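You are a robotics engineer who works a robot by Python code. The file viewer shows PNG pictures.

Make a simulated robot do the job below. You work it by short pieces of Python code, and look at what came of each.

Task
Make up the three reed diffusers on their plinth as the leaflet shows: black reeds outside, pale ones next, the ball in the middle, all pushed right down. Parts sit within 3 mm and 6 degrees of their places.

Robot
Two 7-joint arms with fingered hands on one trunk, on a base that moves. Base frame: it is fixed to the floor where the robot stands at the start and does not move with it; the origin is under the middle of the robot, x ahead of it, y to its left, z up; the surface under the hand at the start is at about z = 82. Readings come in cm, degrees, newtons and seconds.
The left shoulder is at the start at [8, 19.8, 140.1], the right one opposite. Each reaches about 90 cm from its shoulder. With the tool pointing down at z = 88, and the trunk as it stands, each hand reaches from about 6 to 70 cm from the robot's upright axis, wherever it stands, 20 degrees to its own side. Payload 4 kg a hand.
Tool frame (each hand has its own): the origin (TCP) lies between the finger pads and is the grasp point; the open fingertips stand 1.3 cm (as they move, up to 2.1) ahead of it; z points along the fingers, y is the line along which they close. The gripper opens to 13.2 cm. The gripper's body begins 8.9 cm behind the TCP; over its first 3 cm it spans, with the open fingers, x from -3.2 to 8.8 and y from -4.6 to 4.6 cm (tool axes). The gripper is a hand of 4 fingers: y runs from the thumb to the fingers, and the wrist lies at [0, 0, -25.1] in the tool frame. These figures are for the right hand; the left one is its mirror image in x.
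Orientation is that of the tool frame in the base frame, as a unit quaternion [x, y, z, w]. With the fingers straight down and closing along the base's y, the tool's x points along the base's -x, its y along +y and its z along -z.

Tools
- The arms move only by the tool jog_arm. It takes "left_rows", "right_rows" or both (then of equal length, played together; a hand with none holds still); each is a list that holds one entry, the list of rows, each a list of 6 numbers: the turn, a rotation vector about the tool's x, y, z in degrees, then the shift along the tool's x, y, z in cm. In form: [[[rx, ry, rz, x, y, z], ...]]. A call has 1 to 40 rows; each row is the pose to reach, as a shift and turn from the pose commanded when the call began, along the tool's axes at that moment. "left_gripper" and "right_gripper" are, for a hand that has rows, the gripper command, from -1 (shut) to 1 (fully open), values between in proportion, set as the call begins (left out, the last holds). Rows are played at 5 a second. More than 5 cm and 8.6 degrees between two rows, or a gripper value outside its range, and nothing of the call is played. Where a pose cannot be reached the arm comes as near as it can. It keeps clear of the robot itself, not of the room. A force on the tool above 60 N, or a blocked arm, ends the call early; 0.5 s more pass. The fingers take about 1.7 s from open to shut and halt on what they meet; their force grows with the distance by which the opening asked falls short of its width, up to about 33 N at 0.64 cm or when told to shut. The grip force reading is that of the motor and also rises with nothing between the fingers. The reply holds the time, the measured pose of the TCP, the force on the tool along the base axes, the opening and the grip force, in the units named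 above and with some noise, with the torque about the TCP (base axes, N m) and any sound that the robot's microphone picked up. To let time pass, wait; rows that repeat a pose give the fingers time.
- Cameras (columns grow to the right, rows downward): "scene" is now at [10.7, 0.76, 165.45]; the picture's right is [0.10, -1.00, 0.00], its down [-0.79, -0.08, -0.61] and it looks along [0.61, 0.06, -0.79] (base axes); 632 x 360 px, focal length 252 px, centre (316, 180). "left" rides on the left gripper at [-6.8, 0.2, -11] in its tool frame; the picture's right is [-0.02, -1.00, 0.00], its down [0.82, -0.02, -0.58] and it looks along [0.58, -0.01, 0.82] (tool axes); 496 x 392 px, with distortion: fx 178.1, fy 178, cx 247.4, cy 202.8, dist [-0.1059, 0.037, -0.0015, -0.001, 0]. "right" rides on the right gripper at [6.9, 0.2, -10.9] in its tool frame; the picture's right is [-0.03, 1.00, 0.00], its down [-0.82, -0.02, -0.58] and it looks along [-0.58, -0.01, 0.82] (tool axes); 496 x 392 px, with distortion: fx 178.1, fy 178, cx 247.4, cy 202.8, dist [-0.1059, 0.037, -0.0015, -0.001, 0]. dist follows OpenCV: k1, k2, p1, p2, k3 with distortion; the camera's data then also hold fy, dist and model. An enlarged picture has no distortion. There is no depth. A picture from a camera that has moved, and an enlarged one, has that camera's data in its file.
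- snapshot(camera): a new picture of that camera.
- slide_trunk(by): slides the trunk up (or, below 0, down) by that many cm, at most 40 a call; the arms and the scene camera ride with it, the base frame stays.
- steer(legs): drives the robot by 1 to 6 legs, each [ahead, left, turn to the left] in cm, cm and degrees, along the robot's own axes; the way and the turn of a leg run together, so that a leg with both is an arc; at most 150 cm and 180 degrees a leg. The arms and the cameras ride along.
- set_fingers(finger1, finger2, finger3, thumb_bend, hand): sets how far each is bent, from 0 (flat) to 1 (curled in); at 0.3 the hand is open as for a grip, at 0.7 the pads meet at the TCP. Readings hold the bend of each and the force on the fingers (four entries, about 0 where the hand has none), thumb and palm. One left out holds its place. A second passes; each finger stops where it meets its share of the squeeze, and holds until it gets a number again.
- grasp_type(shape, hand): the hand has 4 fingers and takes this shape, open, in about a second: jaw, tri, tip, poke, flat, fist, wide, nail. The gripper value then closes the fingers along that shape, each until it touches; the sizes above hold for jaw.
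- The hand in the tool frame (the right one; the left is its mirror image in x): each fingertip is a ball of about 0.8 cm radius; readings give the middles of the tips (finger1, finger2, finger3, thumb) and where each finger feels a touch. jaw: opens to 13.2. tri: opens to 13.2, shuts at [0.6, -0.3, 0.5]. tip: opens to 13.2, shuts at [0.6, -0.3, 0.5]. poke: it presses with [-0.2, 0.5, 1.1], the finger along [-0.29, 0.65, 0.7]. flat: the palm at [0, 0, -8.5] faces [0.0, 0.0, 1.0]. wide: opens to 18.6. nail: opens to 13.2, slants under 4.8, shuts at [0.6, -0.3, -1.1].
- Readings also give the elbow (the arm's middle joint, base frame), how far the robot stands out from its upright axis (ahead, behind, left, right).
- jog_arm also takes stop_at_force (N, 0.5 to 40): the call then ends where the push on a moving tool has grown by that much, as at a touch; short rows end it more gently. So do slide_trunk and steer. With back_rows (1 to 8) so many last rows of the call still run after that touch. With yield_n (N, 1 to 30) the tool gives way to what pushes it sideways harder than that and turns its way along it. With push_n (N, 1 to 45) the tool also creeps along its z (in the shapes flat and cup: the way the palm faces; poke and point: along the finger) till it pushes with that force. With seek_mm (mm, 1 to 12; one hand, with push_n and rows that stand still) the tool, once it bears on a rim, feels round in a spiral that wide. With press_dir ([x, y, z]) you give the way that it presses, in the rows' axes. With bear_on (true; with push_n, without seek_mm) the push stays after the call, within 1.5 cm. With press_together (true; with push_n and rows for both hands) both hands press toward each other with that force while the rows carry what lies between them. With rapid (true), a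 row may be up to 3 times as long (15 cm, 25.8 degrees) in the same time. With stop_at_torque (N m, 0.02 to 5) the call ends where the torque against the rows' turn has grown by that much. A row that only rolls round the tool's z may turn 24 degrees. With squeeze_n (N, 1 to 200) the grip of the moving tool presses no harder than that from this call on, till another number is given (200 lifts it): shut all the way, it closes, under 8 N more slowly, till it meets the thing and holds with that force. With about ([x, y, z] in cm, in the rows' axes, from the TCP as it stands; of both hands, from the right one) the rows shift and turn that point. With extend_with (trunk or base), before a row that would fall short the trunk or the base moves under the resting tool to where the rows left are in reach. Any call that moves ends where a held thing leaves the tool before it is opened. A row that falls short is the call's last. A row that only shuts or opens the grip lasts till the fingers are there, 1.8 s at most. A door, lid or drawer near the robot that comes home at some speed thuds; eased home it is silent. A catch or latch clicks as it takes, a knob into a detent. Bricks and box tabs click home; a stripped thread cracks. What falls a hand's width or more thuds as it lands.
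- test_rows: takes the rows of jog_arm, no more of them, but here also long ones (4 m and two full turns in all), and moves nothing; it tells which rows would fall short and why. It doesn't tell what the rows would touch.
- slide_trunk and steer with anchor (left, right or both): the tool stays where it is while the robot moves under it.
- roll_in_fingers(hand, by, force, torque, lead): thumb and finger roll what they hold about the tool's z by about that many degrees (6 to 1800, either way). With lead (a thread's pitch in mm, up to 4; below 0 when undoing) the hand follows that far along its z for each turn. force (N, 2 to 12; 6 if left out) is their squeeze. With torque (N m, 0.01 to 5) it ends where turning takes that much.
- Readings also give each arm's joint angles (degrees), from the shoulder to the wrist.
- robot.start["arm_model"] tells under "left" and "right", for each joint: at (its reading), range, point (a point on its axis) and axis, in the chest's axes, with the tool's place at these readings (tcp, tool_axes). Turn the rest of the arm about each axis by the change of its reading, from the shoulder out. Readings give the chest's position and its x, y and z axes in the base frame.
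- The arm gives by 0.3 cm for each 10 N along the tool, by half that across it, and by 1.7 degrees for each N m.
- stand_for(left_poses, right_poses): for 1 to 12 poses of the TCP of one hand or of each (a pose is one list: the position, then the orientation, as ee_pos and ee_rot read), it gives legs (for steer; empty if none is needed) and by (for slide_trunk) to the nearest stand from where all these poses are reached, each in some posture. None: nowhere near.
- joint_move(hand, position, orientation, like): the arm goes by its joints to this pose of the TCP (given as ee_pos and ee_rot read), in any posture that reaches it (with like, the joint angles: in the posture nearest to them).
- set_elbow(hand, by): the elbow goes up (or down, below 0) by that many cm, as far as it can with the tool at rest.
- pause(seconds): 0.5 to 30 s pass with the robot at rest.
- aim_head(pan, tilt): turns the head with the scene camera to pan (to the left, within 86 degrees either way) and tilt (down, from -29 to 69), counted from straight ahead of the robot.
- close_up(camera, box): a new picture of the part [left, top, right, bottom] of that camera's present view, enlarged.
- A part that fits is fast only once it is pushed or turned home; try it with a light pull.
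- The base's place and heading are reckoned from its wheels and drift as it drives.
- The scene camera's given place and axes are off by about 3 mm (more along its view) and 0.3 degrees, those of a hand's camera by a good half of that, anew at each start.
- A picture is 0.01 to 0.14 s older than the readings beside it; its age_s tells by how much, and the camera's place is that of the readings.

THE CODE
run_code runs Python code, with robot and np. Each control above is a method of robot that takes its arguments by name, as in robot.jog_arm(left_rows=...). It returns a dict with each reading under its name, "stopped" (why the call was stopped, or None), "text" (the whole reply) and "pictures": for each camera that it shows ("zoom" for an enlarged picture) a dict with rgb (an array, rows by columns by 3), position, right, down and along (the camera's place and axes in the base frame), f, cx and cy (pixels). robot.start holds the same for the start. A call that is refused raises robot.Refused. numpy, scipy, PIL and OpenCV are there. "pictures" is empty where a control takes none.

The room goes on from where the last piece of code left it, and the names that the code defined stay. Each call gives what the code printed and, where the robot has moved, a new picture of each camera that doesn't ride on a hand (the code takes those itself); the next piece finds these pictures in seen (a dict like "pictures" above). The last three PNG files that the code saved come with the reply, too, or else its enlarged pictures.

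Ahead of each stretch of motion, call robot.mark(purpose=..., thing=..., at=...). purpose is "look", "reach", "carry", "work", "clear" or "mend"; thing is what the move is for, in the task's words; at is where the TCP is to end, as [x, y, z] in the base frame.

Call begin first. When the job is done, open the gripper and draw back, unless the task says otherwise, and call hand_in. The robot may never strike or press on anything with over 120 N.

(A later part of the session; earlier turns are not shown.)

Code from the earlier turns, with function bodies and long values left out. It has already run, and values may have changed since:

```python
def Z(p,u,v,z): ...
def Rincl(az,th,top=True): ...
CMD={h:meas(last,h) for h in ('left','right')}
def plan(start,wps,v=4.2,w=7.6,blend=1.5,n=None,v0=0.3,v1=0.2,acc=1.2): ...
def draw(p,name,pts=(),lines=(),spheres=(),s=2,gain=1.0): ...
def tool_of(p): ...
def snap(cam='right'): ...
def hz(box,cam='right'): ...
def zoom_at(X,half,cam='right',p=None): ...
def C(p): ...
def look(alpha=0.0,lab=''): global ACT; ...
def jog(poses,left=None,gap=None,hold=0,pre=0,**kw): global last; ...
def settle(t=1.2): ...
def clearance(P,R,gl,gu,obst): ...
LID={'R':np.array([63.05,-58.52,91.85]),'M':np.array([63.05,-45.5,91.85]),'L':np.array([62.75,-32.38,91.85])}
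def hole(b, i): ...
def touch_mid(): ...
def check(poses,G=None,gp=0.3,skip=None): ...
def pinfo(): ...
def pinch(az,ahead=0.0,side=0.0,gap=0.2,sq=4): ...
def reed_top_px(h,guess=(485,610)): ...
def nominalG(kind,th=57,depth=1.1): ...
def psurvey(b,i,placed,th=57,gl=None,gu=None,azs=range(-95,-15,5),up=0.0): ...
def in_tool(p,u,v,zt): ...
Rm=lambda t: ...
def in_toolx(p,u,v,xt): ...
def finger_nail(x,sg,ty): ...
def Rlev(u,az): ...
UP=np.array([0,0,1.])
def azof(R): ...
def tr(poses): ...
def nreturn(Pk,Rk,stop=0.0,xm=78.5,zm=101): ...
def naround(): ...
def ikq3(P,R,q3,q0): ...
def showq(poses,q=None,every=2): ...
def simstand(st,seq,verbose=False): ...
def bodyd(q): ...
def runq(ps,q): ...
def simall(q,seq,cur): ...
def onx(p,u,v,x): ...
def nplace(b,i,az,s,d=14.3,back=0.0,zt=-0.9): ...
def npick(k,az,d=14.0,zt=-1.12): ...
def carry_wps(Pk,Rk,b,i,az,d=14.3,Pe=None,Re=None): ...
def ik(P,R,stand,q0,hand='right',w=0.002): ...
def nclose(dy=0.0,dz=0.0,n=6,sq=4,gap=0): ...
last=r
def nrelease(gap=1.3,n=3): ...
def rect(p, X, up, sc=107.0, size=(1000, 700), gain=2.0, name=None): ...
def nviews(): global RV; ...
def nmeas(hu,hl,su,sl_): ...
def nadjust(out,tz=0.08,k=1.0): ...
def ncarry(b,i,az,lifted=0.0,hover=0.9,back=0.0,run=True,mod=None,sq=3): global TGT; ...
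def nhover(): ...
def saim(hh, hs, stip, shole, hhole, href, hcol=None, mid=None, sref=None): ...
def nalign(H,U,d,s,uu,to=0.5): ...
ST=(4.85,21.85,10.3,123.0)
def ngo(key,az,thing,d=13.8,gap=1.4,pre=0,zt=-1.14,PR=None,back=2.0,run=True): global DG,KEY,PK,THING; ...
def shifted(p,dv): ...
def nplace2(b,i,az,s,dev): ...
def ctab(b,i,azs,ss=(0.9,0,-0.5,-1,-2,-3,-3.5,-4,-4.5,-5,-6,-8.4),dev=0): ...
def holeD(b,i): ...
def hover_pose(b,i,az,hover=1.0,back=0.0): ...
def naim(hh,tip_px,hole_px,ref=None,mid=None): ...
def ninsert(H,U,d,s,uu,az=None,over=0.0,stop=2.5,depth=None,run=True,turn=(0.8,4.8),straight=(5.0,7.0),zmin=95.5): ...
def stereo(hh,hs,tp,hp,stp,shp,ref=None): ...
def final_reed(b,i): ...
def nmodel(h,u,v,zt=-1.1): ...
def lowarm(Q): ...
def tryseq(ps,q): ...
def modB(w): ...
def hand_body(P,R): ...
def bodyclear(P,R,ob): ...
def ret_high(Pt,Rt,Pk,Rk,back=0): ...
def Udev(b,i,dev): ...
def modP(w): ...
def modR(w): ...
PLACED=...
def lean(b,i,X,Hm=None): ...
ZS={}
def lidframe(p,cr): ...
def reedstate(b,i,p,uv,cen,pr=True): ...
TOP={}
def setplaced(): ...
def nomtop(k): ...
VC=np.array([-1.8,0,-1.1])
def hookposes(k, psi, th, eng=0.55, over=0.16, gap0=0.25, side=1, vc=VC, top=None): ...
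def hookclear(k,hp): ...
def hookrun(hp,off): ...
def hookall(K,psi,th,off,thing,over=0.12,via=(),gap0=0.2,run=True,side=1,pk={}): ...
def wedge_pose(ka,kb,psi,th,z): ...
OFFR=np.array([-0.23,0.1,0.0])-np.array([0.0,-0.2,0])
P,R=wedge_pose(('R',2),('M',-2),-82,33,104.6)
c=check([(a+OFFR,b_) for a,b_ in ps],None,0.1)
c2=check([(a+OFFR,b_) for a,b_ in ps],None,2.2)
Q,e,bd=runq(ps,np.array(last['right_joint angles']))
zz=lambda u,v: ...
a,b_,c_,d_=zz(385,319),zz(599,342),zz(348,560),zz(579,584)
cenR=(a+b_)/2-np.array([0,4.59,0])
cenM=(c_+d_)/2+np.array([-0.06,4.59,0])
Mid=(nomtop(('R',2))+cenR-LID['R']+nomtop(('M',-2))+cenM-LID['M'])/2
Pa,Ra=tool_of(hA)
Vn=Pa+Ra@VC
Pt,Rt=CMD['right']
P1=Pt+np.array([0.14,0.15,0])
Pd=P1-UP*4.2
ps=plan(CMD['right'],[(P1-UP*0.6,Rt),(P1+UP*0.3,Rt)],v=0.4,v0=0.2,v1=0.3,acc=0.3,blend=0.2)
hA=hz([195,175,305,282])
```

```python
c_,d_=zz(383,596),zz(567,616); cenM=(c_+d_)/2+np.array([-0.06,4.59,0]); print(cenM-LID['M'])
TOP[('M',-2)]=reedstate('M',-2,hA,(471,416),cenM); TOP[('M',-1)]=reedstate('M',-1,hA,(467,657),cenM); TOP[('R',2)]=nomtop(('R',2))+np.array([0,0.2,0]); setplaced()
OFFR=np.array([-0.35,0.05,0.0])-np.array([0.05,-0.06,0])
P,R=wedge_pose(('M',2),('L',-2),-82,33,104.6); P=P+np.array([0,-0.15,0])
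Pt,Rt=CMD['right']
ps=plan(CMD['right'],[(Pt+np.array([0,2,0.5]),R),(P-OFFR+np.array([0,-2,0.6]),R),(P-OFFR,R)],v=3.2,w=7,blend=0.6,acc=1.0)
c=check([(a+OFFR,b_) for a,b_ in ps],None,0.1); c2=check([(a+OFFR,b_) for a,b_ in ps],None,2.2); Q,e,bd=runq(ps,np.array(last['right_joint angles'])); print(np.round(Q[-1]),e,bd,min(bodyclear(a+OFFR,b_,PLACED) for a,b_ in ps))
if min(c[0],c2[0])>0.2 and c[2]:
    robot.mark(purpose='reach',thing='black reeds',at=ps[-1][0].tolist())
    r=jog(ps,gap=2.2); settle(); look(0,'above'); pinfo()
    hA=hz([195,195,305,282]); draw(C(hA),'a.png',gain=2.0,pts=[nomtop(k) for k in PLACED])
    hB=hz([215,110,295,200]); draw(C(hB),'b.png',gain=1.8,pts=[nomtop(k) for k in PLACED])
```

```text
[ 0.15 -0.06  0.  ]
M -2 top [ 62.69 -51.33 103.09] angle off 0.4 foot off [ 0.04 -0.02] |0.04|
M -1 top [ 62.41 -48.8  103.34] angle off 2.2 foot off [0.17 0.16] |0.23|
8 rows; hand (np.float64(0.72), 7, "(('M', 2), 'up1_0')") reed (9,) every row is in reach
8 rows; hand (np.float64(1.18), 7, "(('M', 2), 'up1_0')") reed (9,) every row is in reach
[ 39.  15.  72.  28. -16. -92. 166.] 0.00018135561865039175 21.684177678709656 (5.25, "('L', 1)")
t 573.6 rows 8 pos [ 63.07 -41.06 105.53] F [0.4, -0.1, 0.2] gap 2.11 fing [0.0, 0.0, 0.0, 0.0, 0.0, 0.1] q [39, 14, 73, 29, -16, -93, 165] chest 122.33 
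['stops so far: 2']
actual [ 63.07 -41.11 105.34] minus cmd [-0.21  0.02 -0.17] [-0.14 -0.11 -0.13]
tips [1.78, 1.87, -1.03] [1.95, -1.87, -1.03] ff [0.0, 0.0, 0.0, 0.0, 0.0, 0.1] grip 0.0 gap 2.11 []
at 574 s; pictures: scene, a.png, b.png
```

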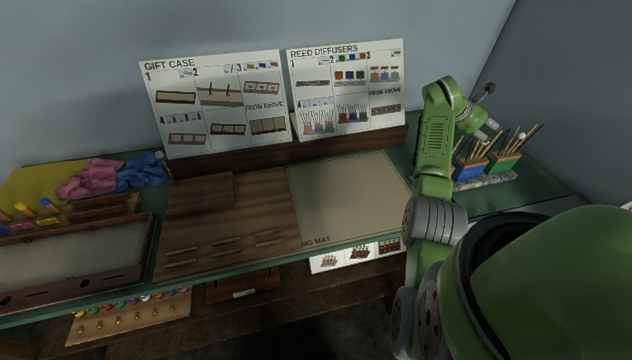

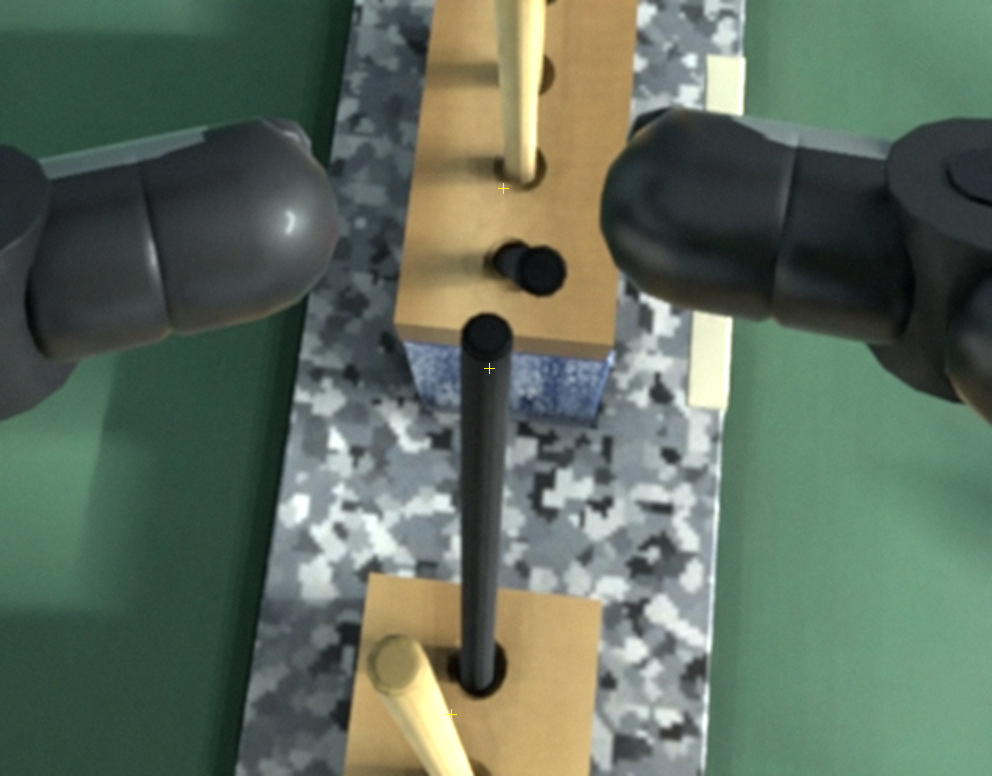

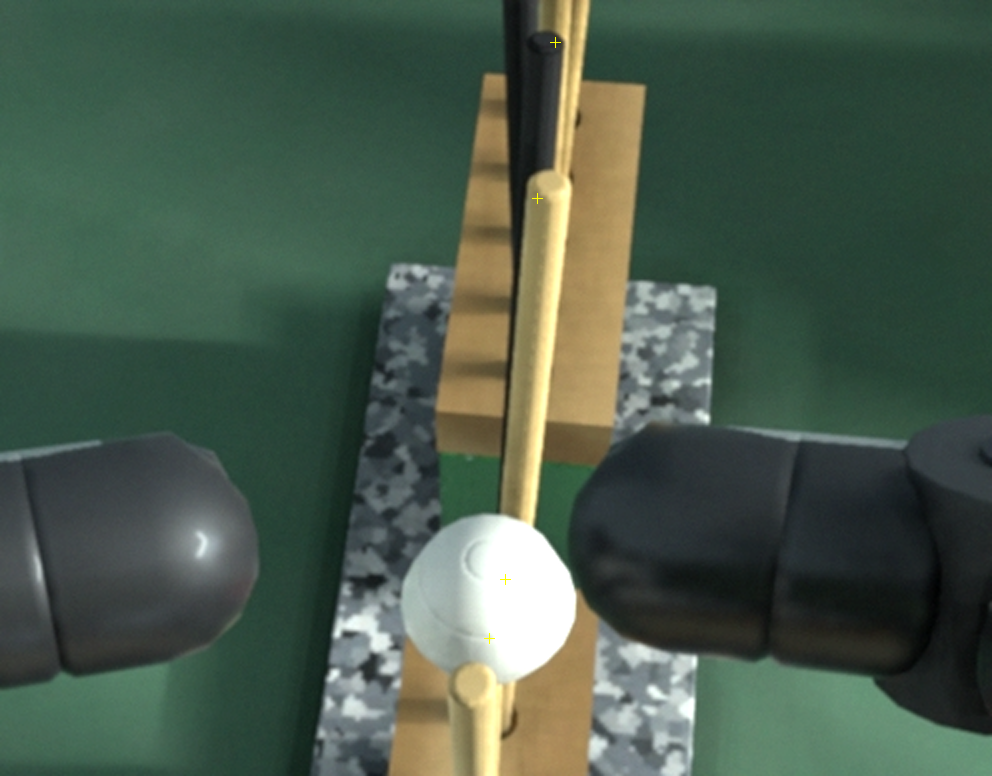

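```python
zz=lambda u,v:Z(C(hA),u,v,91.85)
a,b_,c_,d_=zz(396,322),zz(613,346),zz(370,574),zz(601,600); print(a,b_,c_,d_)
cenM=(a+b_)/2+np.array([0.06,-4.59,0]); cenL=(c_+d_)/2+np.array([-0.05,4.59,0]); print(cenM-LID['M'],cenL-LID['L'])
TOP[('M',2)]=reedstate('M',2,hA,(541,270),cenM); TOP[('L',-2)]=reedstate('L',-2,hA,(487,335),cenL); TOP[('L',-1)]=reedstate('L',-1,hA,(398,663),cenL); setplaced()
hC=hz([225,65,295,150]); draw(C(hC),'b.png',gain=1.6,pts=[nomtop(k) for k in PLACED])
p0=snap('scene'); ZS['R']=zoom_at(LID['R']+np.array([0,-1,5.8]),40,'scene',p=p0); draw(C(ZS['R']),'c.png',gain=1.5)
```

```text
[ 64.56 -40.9   91.85] [ 61.02 -40.91  91.85] [ 64.41 -36.98  91.85] [ 60.87 -37.02  91.85]
[0.15 0.01 0.  ] [0.07 0.07 0.  ]
M 2 top [ 62.08 -39.16 102.86] angle off 4.0 foot off [ 0.34 -0.33] |0.47|
L -2 top [ 62.57 -38.54 103.  ] angle off 1.5 foot off [0.01 0.13] |0.13|
L -1 top [ 62.96 -35.74 103.34] angle off 2.4 foot off [-0.22  0.14] |0.26|
at 574 s; pictures: b.png, c.png
```

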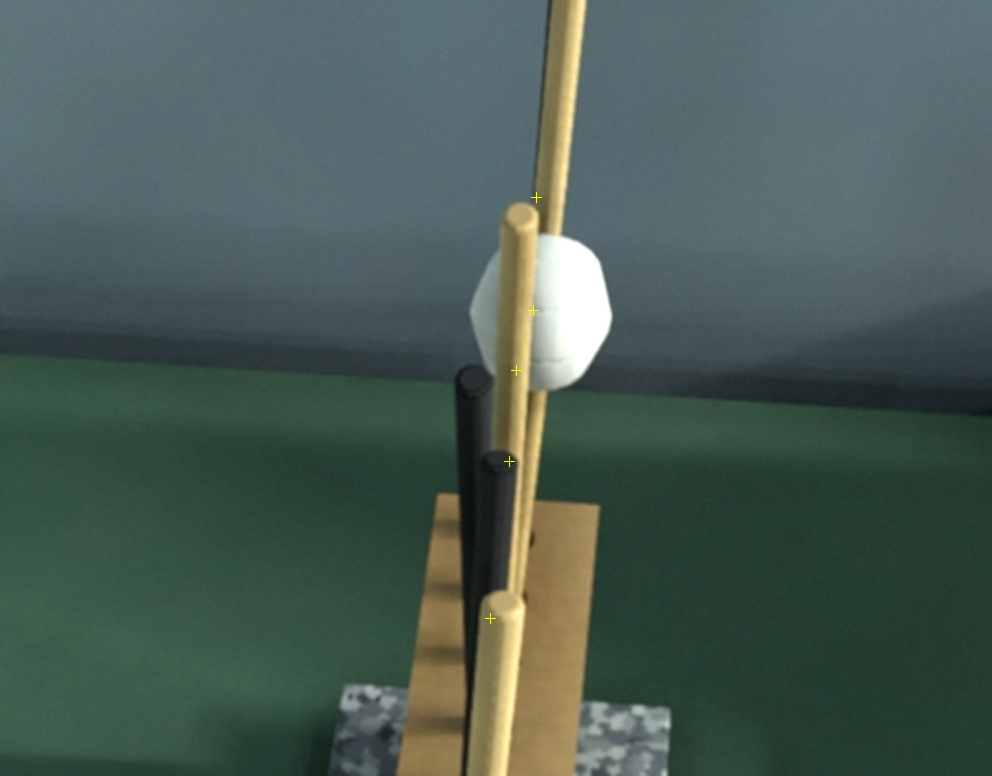

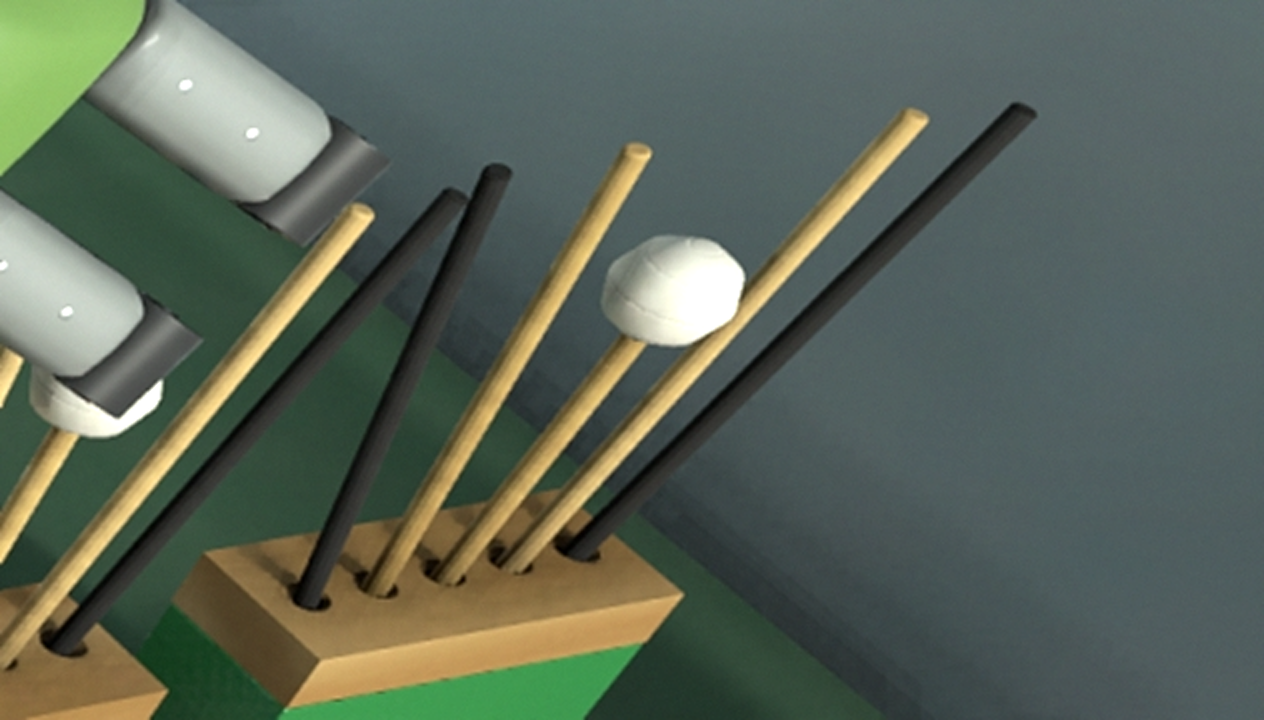

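```python
cen=lidframe(ZS['R'],[(205,553),(321,660),(683,596)])
for i,uv in {2:(497,170),1:(637,150),0:(673,290),-1:(914,115),-2:(1021,109)}.items(): TOP[('R',i)]=reedstate('R',i,ZS['R'],uv,cen)
a,b_=Z(C(hB),438,411,91.85),Z(C(hB),614,426,91.85); cenR=(a+b_)/2-np.array([0,4.59,0]); print(cenR-LID['R'])
for i,uv in {2:(473,378),1:(520,215),0:(541,312)}.items(): reedstate('R',i,hC,uv,cenR)
for i,uv in {1:(474,683),0:(489,599),-1:(549,184),-2:(546,42)}.items(): reedstate('M',i,hB,uv,cenM)
setplaced()
Pa,Ra=tool_of(hA); Vn=Pa+Ra@VC; Mid=(nomtop(('M',2))+cenM-LID['M']+nomtop(('L',-2))+cenL-LID['L'])/2
print('V',Vn,'mid',Mid,'M+2',Z(C(hA),541,270,102.86),'nom',nomtop(('M',2))+cenM-LID['M'],'L-2',Z(C(hA),487,335,103.0),nomtop(('L',-2))+cenL-LID['L'])
```

```text
lid [ 62.91 -58.76  91.85] size 3.55 9.14 az 89.5
R 2 top [ 63.24 -52.64 103.08] angle off 2.0 foot off [-0.25  0.03] |0.25|
R 1 top [ 62.84 -55.33 103.38] angle off 0.9 foot off [-0.02 -0.06] |0.06|
R 0 top [ 62.5  -58.51  99.7 ] angle off 1.6 foot off [0.14 0.03] |0.14|
R -1 top [ 62.57 -61.61 103.37] angle off 1.5 foot off [0.12 0.08] |0.15|
R -2 top [ 62.67 -64.6  102.97] angle off 2.1 foot off [0.08 0.19] |0.21|
[ 0.14 -0.    0.  ]
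R 2 top [ 63.19 -52.59 103.06] angle off 1.9 foot off [-0.22 -0.  ] |0.22|
R 1 top [ 62.84 -55.25 103.37] angle off 1.3 foot off [-0.02 -0.1 ] |0.10|
R 0 top [ 62.54 -58.41  99.7 ] angle off 1.4 foot off [ 0.11 -0.02] |0.11|
M 1 top [ 62.62 -42.16 103.34] angle off 2.0 foot off [ 0.03 -0.19] |0.19|
M 0 top [ 62.74 -45.2   99.7 ] angle off 1.6 foot off [-0.02 -0.14] |0.14|
M -1 top [ 62.46 -48.61 103.38] angle off 1.5 foot off [0.14 0.05] |0.15|
M -2 top [ 62.71 -51.07 103.17] angle off 0.9 foot off [ 0.02 -0.19] |0.19|
V [ 62.81 -39.23 104.42] mid [ 62.73 -38.95 103.07] M+2 [ 62.23 -39.15 102.86] nom [ 62.8  -39.81 103.07] L-2 [ 62.64 -38.47 103.  ] [ 62.66 -38.1  103.07]
at 574 s; pictures: none, as the robot has not moved
```

```python
Pt,Rt=CMD['right']; Vn[2]+=0.1
cv=lambda V:Pt+(np.array(V)-Vn)
w=[cv([62.82,-38.99,103.6]),cv([62.85,-38.99,102.3])]
p1=plan(CMD['right'],[(w[0],Rt),(w[1],Rt)],v=1.2,acc=0.5,blend=0.3)
p1+=plan(p1[-1],[(cv([63.72,-38.99,102.3]),Rt)],n=4); p1+=[p1[-1]]
p1+=plan(p1[-1],[(cv([63.1,-38.97,102.1]),Rt),(cv([62.72,-38.95,101.2]),Rt),(cv([62.72,-38.95,99.95]),Rt)],v=1.0,v0=0.2,acc=0.4,blend=0.3)
oa=Vn-(Pt+Rt@VC)-np.array([0.11,0.04,0]); own=PLACED.pop(('M',2))
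c=check([(a+oa,b_) for a,b_ in p1],None,2.1); PLACED[('M',2)]=own
ob={k:v for k,v in PLACED.items() if k not in (('M',2),('L',-2))}
print([clearance(p1[-1][0]+oa+UP*z,Rt,-0.45,-0.45,ob) for z in (0,0.5,1,1.5)],bodyclear(p1[-1][0]+oa,Rt,PLACED))
Q,e,bd=runq(p1,np.array(last['right_joint angles'])); print(np.round(Q[-1]),e,bd)
```

```text
14 rows; hand (np.float64(0.15), 7, "(('L', -2), 'up1_0')") reed (9,) every row is in reach
[(np.float64(0.24), ('M', 1), 'lo1_0'), (np.float64(0.2), ('M', 1), 'lo1_0'), (np.float64(0.34), ('M', 1), 'lo1_0'), (np.float64(0.63), ('M', 1), 'lo1_0')] (0.69, "('L', 1)")
[ 39.  11.  70.  30. -19. -88. 168.] 5.522799420551057e-05 20.569769986081432
at 574 s; pictures: scene
```

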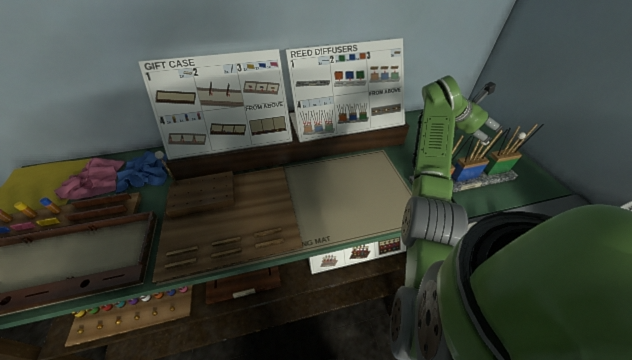

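```python
robot.mark(purpose='work',thing='black reed',at=p1[-1][0].tolist())
r=jog(p1,stop_at_force=3); settle(); look(0,'low')
hA=hz([170,110,330,260]); draw(C(hA),'a.png',gain=1.8,pts=[nomtop(k) for k in PLACED])
```

```text
t 577.2 rows 14 pos [ 63.14 -40.79 100.76] F [0.6, -0.6, 0.1] gap 2.11 fing [0.0, 0.0, 0.0, 0.0, 0.0, 0.1] q [39, 10, 70, 31, -18, -89, 167] chest 122.33 
['stops so far: 2']
actual [ 63.12 -40.83 100.83] minus cmd [-0.07  0.02 -0.11] [-0.15 -0.19 -0.19]
at 577 s; pictures: scene, a.png
```

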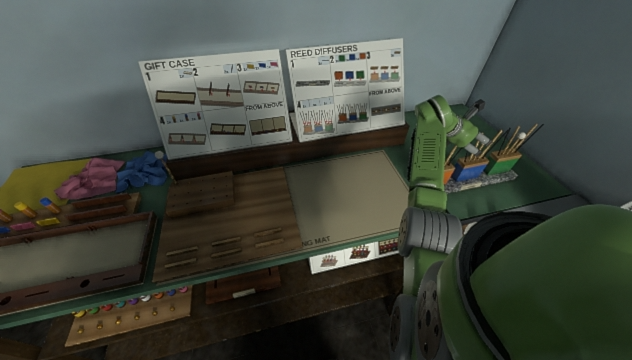

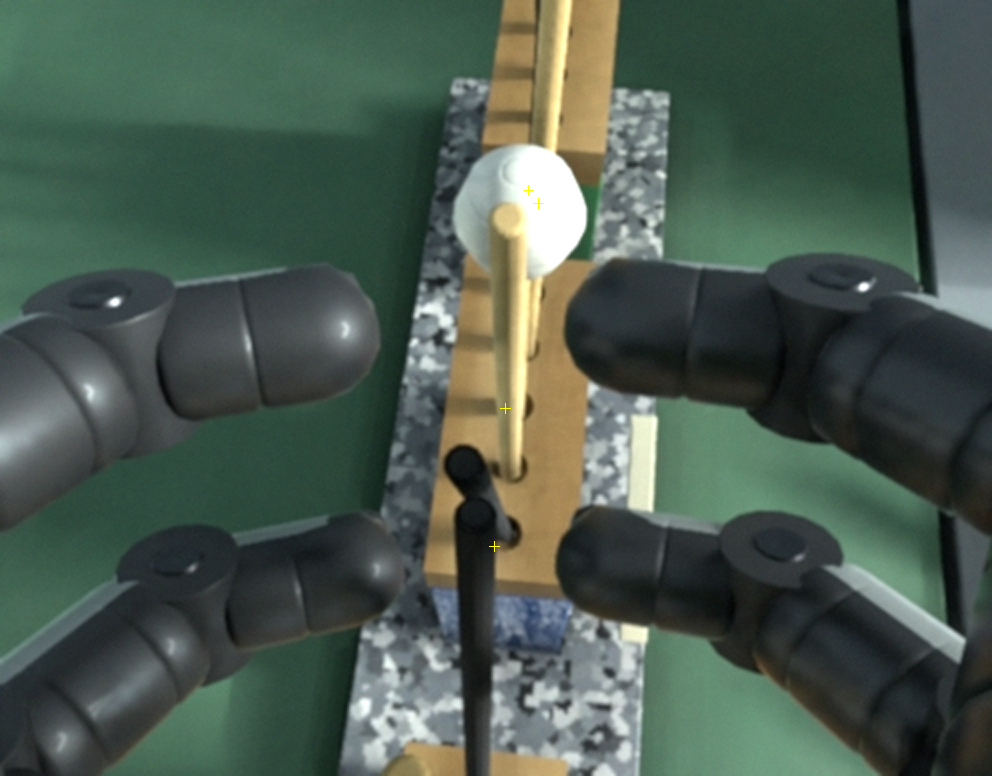

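```python
zz=lambda u,v:Z(C(hA),u,v,91.85)
a,b_=zz(425,572),zz(572,585); cenM=(a+b_)/2+np.array([0.06,-4.59,0]); print(a,b_,cenM-LID['M'])
cenL=LID['L']+(cenM-LID['M'])+np.array([-0.08,0.06,0])
X=reedstate('M',2,hA,(464,464),cenM); reedstate('L',-2,hA,(476,514),cenL); reedstate('M',1,hA,(508,220),cenM)
Pa,Ra=tool_of(hA); Vn=Pa+Ra@VC; print('V',Vn,'mid',(nomtop(('M',2))+cenM-LID['M']+nomtop(('L',-2))+cenL-LID['L'])/2,Z(C(hA),464,464,102.86),Z(C(hA),476,514,103))
```

```text
[ 64.67 -40.93  91.85] [ 61.18 -41.01  91.85] [ 0.28 -0.06  0.  ]
M 2 top [ 62.77 -39.1  102.86] angle off 3.2 foot off [-0.07 -0.36] |0.36|
L -2 top [ 62.63 -38.53 103.  ] angle off 1.5 foot off [-0.02  0.12] |0.13|
M 1 top [ 62.6  -42.16 103.34] angle off 2.0 foot off [ 0.04 -0.19] |0.19|
V [ 62.87 -38.95  99.91] mid [ 62.86 -39.02 103.07] [ 63.05 -39.17 102.86] [ 62.83 -38.53 103.  ]
at 577 s; pictures: none, as the robot has not moved
```

```python
Pt,Rt=CMD['right']; P1=Pt+np.array([0.03,-0.08,4.1])
robot.mark(purpose='work',thing='black reeds',at=(P1+UP*0.9).tolist())
ps=plan(CMD['right'],[(Pt+np.array([0.03,-0.08,1.0]),Rt),(P1,Rt),(P1+UP*0.9,Rt)],v=0.42,v0=0.2,v1=0.3,acc=0.3,blend=0.2)
r=jog(ps,gap=0.1,pre=5); settle(); look(0,'up'); pinfo()
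hA=hz([195,175,305,310]); draw(C(hA),'a.png',gain=2.0,pts=[nomtop(k) for k in PLACED])
p0=snap('scene'); ZS['M']=zoom_at(LID['M']+np.array([0,0,5.6]),42,'scene',p=p0); draw(C(ZS['M']),'c.png',gain=1.5)
```

```text
t 582.1 rows 18 pos [ 63.07 -40.8  105.92] F [0.2, 0.1, -0.4] gap 0.0 fing [0.0, 0.0, 0.0, 0.0, 0.0, 0.0] q [39, 14, 73, 30, -15, -94, 165] chest 122.33 
['stops so far: 2']
actual [ 63.03 -40.85 105.89] minus cmd [-0.19  0.09 -0.05] [-0.07 -0.15 -0.15]
tips [1.84, 0.49, -1.12] [1.97, -0.69, -1.16] ff [0.0, 0.0, 0.0, 0.0, 0.0, 0.0] grip 4.0 gap 0.0 []
at 582 s; pictures: scene, a.png, c.png
```

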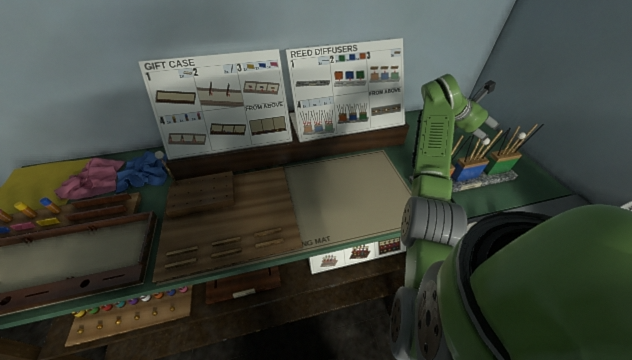

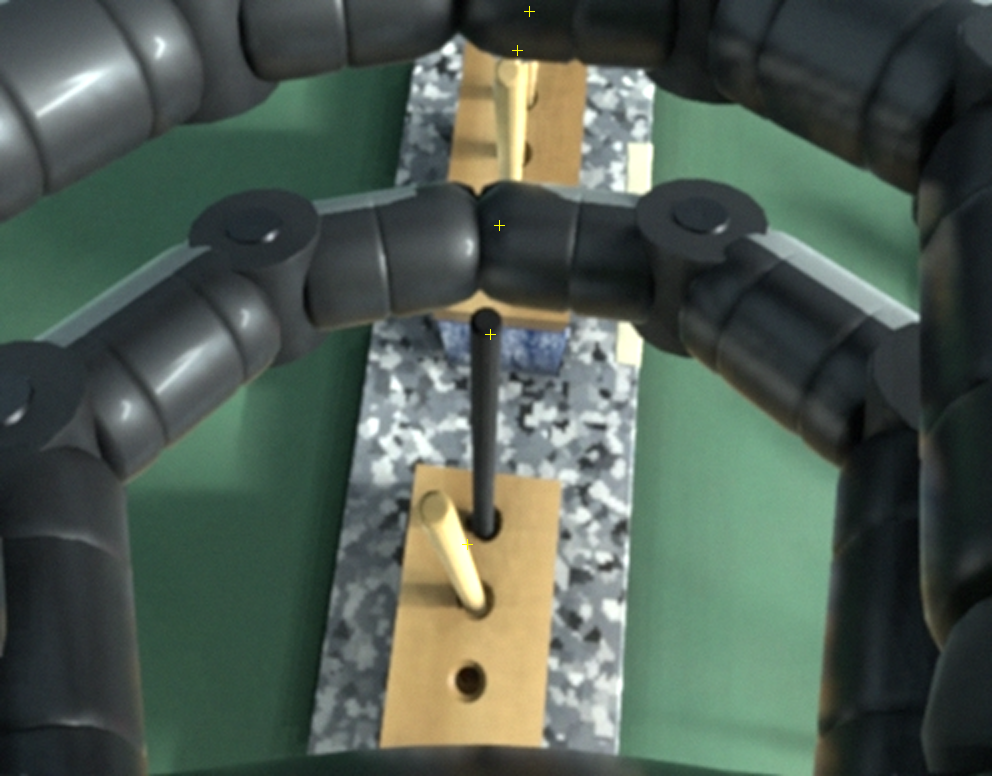

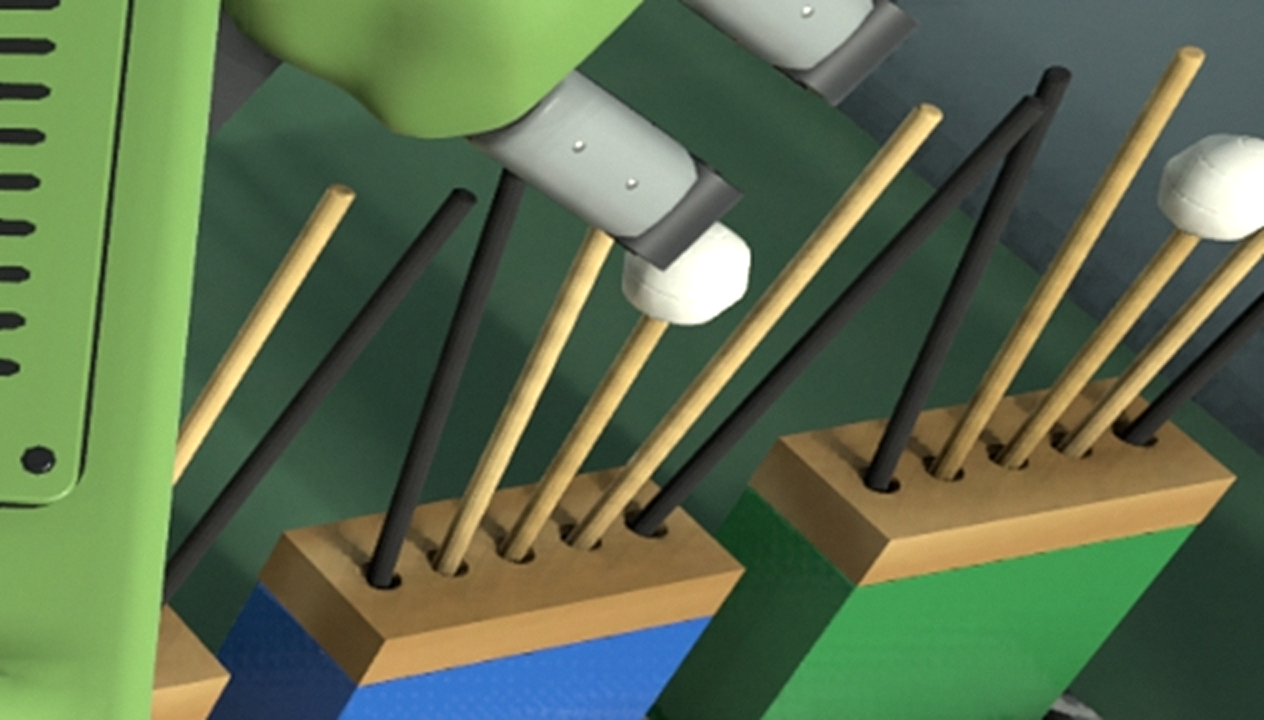

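```python
zz=lambda u,v:Z(C(hA),u,v,91.85)
c_,d_=zz(417,464),zz(561,481); cenL=(c_+d_)/2+np.array([-0.05,4.59,0]); print(cenL-LID['L'],zz(469,680)-LID['L'])
TOP[('L',-2)]=reedstate('L',-2,hA,(486,321),cenL); TOP[('L',-1)]=reedstate('L',-1,hA,(435,505),cenL); TOP[('M',2)]=nomtop(('M',2))+np.array([0.3,0.2,0]); setplaced()
K=('L',-1)
for psi in (-72,-66,-60):
    row=[]
    for th in (24,30,33):
        hp=hookposes(K,psi,th,gap0=0.12); c=hookclear(K,hp); qq,e=ik(hp['A'],hp['R'],ST,np.array(last['right_joint angles'])); row.append((c[0],c[1][1:10],round(float(e),1),int(qq[3])))
    print('  ',psi,row)
OFFR=np.array([-0.19,0.07,-0.05])-(cenL-LID['L']); print(OFFR)
hookall(K,-68,31,OFFR,'pale reed',over=0.08,gap0=0.15,run=False)
```

```text
[0.08 0.01 0.  ] [ 0.04 -0.03  0.  ]
L -2 top [ 62.6  -38.37 103.06] angle off 0.7 foot off [-0.01  0.02] |0.02|
L -1 top [ 62.97 -35.78 103.34] angle off 2.6 foot off [-0.23  0.17] |0.28|
   -72 [(0.13, "('L', -2)", 0.0, 42), (0.13, "('L', -2)", 0.0, 39), (0.13, "('L', -2)", 0.0, 37)]
   -66 [(0.06, "('L', -2)", 0.0, 46), (0.06, "('L', -2)", 0.0, 42), (0.06, "('L', -2)", 0.0, 40)]
   -60 [(-0.03, "('L', -2)", 0.0, 49), (-0.03, "('L', -2)", 0.0, 45), (-0.04, "('L', -2)", 0.0, 43)]
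[-0.27  0.06 -0.05]
clear (0.06, "(('L', -2), 'up1_0')") pull [-0.51  0.61  0.13]
16 rows; hand (np.float64(0.1), 6, "(('L', -2), 'up1_0')") reed (9,) every row is in reach
own 0.22 [ 39.   1.  79.  39. -10. -84. 150.] 0.0 16.8 (3.61, "('L', 1)") 114.9
NOT RUN
at 582 s; pictures: scene
```

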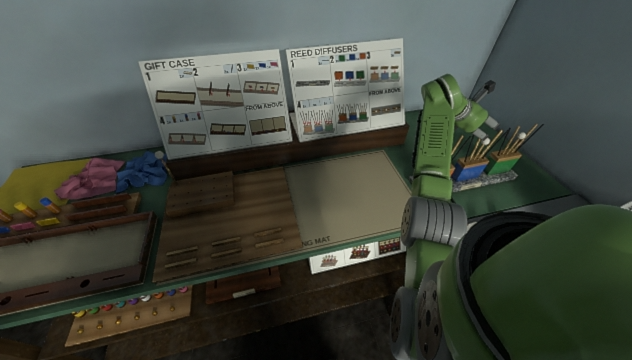

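```python
def nudge(K,R,tipT,off,over=0.12,eng=0.6,gap0=0.22,gp=2.15):
    H,U=hole(*K); Hm=H-U*0.8; X0=TOP[K]; X1=nomtop(K); dv=(X1-X0)*np.array([1,1,0]); dv/=np.linalg.norm(dv); X1=X1+dv*over
    def at(X,g):
        u=(X-Hm)/np.linalg.norm(X-Hm); n=dv-u*(dv@u); n/=np.linalg.norm(n); return X-u*eng-n*(1.05+g)-R@tipT-off
    A,B,Cc=at(X0,gap0),at(X1,0),at(X1,0.55)
    p1=plan(CMD['right'],[(A+UP*(eng+1.7),R),(A,R)],v=2.5,blend=0.5,acc=0.7,v1=0.25)
    p2=plan(p1[-1],[(B,R)],n=4); p2+=[p2[-1]]
    p2+=plan(p2[-1],[(Cc+UP*0.2,R),(Cc+UP*(eng+1.6),R)],v=1.2,v0=0.2,v1=0.4,acc=0.4,blend=0.2)
    own=PLACED.pop(K); c=check([(P+off,R_) for P,R_ in p1+p2],None,gp); PLACED[K]=own
    print('own',min(clearance(P+off,R_,gp,gp,{K:own})[0] for P,R_ in p1),min(bodyclear(P+off,R_,PLACED) for P,R_ in p1+p2),np.round(B-A,2))
    Q,e,bd=runq(p1+p2,np.array(last['right_joint angles'])); print(np.round(Q[-1]),e,bd)
    return p1,p2,c
Pt,Rt=CMD['right']; OFFR=np.array([-0.17,0.06,-0.07])-np.array([0.06,-0.01,0])
p1,p2,c=nudge(('L',-1),Rt,np.array([-1.8,-1.87,-1.05]),OFFR)
if c[0]>0.2 and c[2]:
    robot.mark(purpose='reach',thing='pale reed',at=p1[-1][0].tolist()); r=jog(p1,gap=2.2)
    robot.mark(purpose='work',thing='pale reed',at=p2[3][0].tolist()); r=jog(p2,stop_at_force=3); settle(); look(0,'up'); pinfo()
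    hA=hz([190,150,310,310]); draw(C(hA),'a.png',gain=1.8,pts=[nomtop(k) for k in PLACED])
```

```text
14 rows; hand (np.float64(1.02), 4, "(('L', -2), 'up-1_0')") reed (9,) every row is in reach
own 0.13 (3.69, "('L', 1)") [-0.63  0.65  0.14]
[ 37.   9.  76.  33. -15. -97. 167.] 7.44109123041548e-05 18.94844627713246
t 583.4 rows 5 pos [ 62.32 -38.78 103.52] F [0.9, -0.3, -0.2] gap 2.12 fing [0.0, 0.0, 0.0, 0.0, 0.1, 0.0] q [37, 7, 75, 34, -16, -95, 168] chest 122.33 
['stops so far: 2']
t 585.9 rows 9 pos [ 62.05 -38.52 105.84] F [-0.5, -0.3, -0.3] gap 2.12 fing [0.1, 0.1, 0.1, 0.1, 0.1, 0.1] q [37, 8, 77, 34, -15, -98, 167] chest 122.33 
['stops so far: 2']
actual [ 62.08 -38.37 105.92] minus cmd [-0.14  0.15  0.02] [-0.08 -0.15 -0.14]
tips [1.85, 1.94, -1.11] [1.91, -1.91, -1.1] ff [0.1, 0.1, 0.1, 0.1, 0.1, 0.1] grip 0.0 gap 2.12 []
at 586 s; pictures: scene, a.png
```

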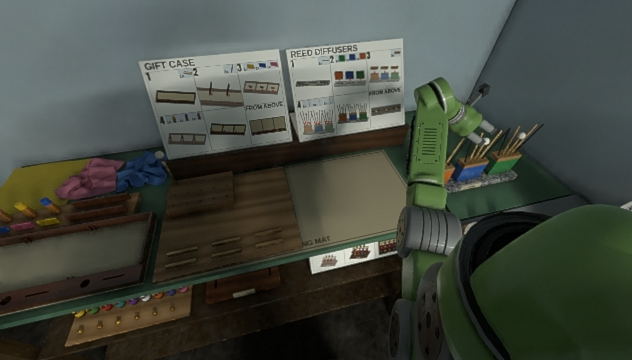

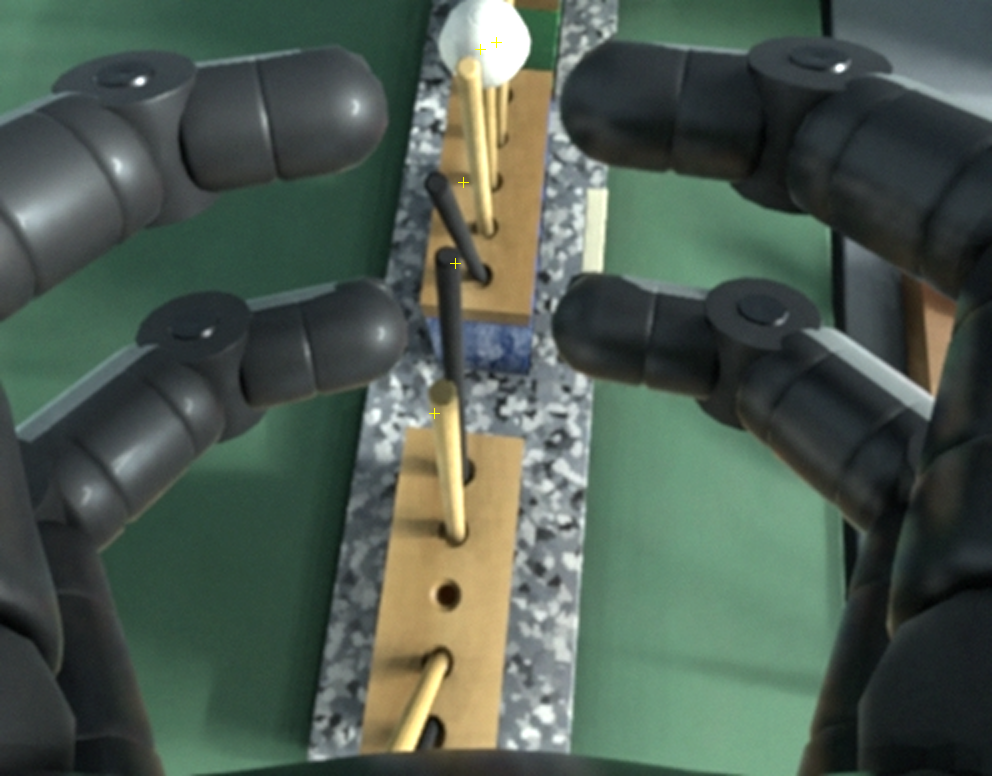

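```python
zz=lambda u,v:Z(C(hA),u,v,91.85)
c_,d_=zz(407,428),zz(523,438); cenL=(c_+d_)/2+np.array([-0.05,4.59,0]); print(cenL-LID['L'],zz(447,595)-LID['L'])
a,b_=zz(421,303),zz(531,313); cenM=(a+b_)/2+np.array([0.06,-4.59,0]); print(cenM-LID['M'])
TOP[('L',-2)]=reedstate('L',-2,hA,(448,256),cenL); TOP[('L',-1)]=reedstate('L',-1,hA,(443,392),cenL); TOP[('M',2)]=reedstate('M',2,hA,(435,182),cenM); reedstate('M',1,hA,(469,68),cenM); setplaced()
hB=hz([215,150,265,215]); draw(C(hB),'a.png',gain=1.8,pts=[nomtop(k) for k in PLACED])
```

```text
[0.17 0.11 0.  ] [0.14 0.08 0.  ]
[ 0.26 -0.04  0.  ]
L -2 top [ 62.58 -38.4  103.05] angle off 0.8 foot off [0.01 0.04] |0.04|
L -1 top [ 62.3  -35.83 103.33] angle off 2.3 foot off [0.14 0.2 ] |0.24|
M 2 top [ 62.94 -39.71 103.09] angle off 1.3 foot off [-0.17  0.05] |0.17|
M 1 top [ 62.59 -42.17 103.34] angle off 1.9 foot off [ 0.05 -0.18] |0.19|
at 586 s; pictures: a.png
```

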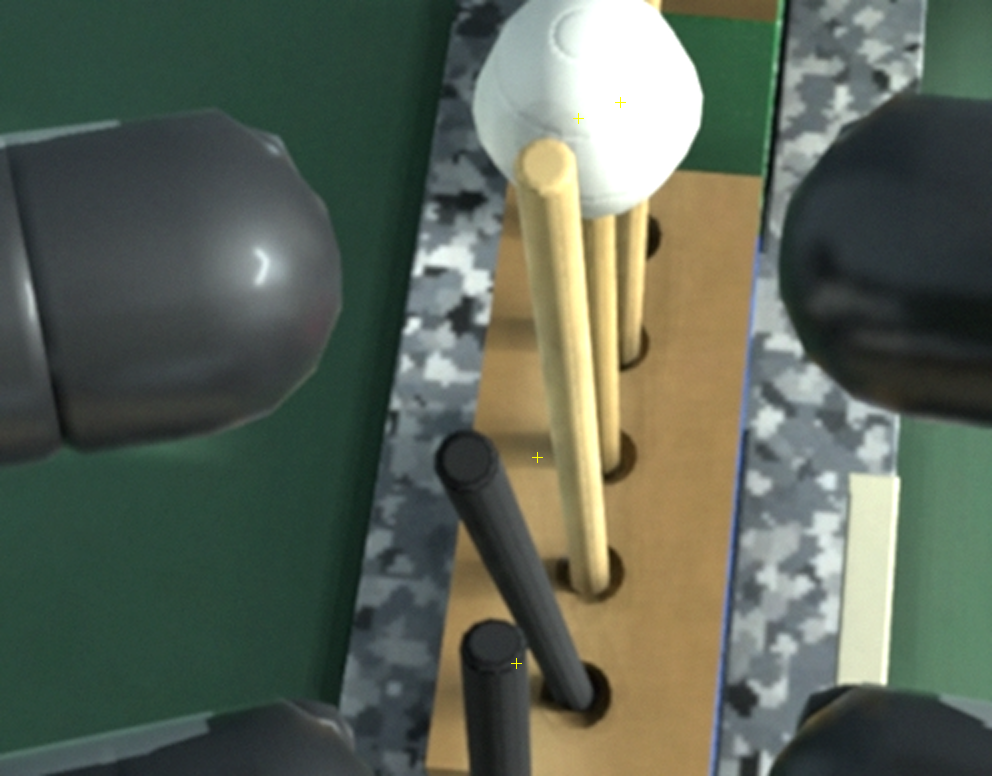

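```python
K=('L',2); hp=hookposes(K,46,20,over=0.12,gap0=0.2); R=hp['R']; print(hookclear(K,hp))
OFFR=np.array([-0.2,0.08,0.0])-np.array([0.08,0.0,0])
Pt,Rt=CMD['right']; Pe=hp['up0']-OFFR+UP*0.2
ps=plan(CMD['right'],[(np.array([63.5,-35,106.8]),Rincl(-58,31)),(np.array([65.5,-28,106.8]),Rincl(0,25)),(Pe+UP*0.8,Rincl(38,21)),(Pe,R)],v=4,w=7.4,blend=0.8,acc=1.2)
c=check([(a+OFFR,b_) for a,b_ in ps],None,0.1); Q,e,bd=runq(ps,np.array(last['right_joint angles'])); print(np.round(Q[::4]).astype(int),e,bd,min(bodyclear(a+OFFR,b_,PLACED) for a,b_ in ps),lowarm(Q).min())
if c[0]>0.3 and c[2] and bd>8:
    robot.mark(purpose='reach',thing='black reed',at=ps[-1][0].tolist())
    r=jog(ps,gap=0.1); settle(); look(0,'above'); pinfo()
    hA=hz([180,190,320,310]); draw(C(hA),'a.png',gain=1.8,pts=[nomtop(k) for k in PLACED]+[TOP[K]])
```

```text
(0.89, "(('L', 1), 'up1_1')")
21 rows; hand (np.float64(0.71), 0, "(('L', -1), 'up-1_0')") reed (9,) every row is in reach
[[  37    7   77   35  -15  -96  165]
 [  41  -12   86   50    0  -82  136]
 [  52  -20   87   58   37  -76   98]
 [  61  -10   81   50   76  -91   72]
 [  65   13   68   30  108 -117   61]
 [  64   29   56   18  120 -130   57]] 0.0003915573577213905 11.671379929877508 (5.09, "('L', -1)") 109.96019092490798
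t 590.5 rows 21 pos [ 65.29 -24.26 105.5 ] F [-0.6, 0.4, 0.6] gap 0.0 fing [0.0, 0.0, 0.1, 0.0, 0.1, 0.0] q [64, 29, 59, 15, 120, -130, 56] chest 122.41 
['stops so far: 2']
actual [ 65.23 -24.26 105.58] minus cmd [-0.13 -0.02  0.  ] [ 0.02 -0.04  0.06]
tips [1.76, 0.56, -1.17] [1.92, -0.58, -1.12] ff [0.0, 0.0, 0.1, 0.0, 0.1, 0.0] grip 4.3 gap 0.0 []
at 591 s; pictures: scene, a.png
```

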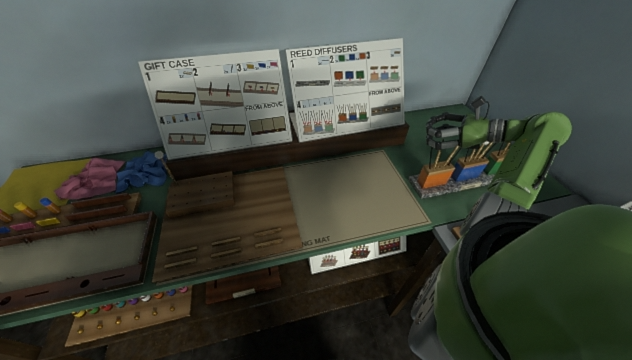

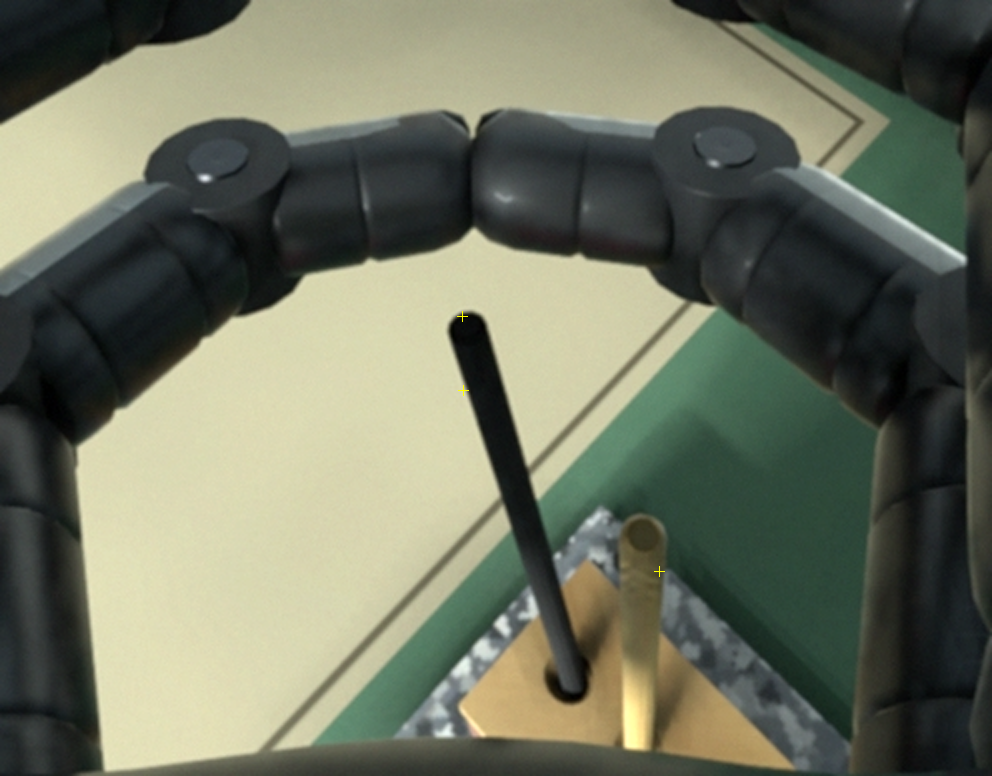

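```python
zz=lambda u,v:Z(C(hA),u,v,91.85)
a,b_=zz(590,561),zz(460,707); cenL=(a+b_)/2+np.array([0.05,-4.59,0]); print(a,b_,cenL-LID['L'],zz(567,677)-LID['L'])
TOP[('L',2)]=reedstate('L',2,hA,(468,327),cenL); TOP[('L',1)]=reedstate('L',1,hA,(643,535),cenL); setplaced()
OFFR=(tool_of(hA)[0]-CMD['right'][0])-(cenL-LID['L']); print(OFFR)
print(hookclear(('L',1),hookposes(('L',1),48,20,gap0=0.2)))
```

```text
[ 64.26 -28.02  91.85] [ 60.65 -28.02  91.85] [-0.01 -0.13  0.  ] [-0.09  3.39  0.  ]
L 2 top [ 63.09 -26.09 102.84] angle off 4.4 foot off [-0.38 -0.36] |0.52|
L 1 top [ 62.65 -29.14 103.34] angle off 2.1 foot off [-0.09 -0.19] |0.21|
[-0.12  0.11  0.  ]
(-0.01, "(('L', -1), 'up1_2')")
at 591 s; pictures: none, as the robot has not moved
```

```python
hA=hookall(('L',2),46,20,OFFR,'black reed',over=0.1,gap0=0.18)
```

```text
clear (0.93, "(('L', 1), 'up1_1')") pull [-0.79 -0.86  0.35]
13 rows; hand (np.float64(0.79), 7, "(('L', 1), 'up1_1')") reed (9,) every row is in reach
own 0.15 [  65.   30.   58.   14.  120. -131.   56.] 0.0 25.0 (3.64, "('L', -1)") 108.8
t 591.8 rows 4 pos [ 64.87 -24.17 103.25] F [0.9, 0.4, -0.2] gap 0.0 fing [0.0, 0.0, 0.0, 0.0, 0.1, 0.1] q [65, 27, 58, 16, 118, -130, 54] chest 122.41 
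['stops so far: 2']
t 594.7 rows 9 pos [ 64.62 -24.81 105.51] F [-0.3, 0.7, 0.2] gap 0.0 fing [0.1, 0.1, 0.0, 0.1, 0.0, 0.0] q [65, 29, 60, 14, 120, -132, 57] chest 122.41 
['stops so far: 2']
actual [ 64.58 -24.76 105.67] minus cmd [-0.17  0.02  0.  ] [-0.1  -0.02 -0.08]
at 595 s; pictures: scene, a.png
```

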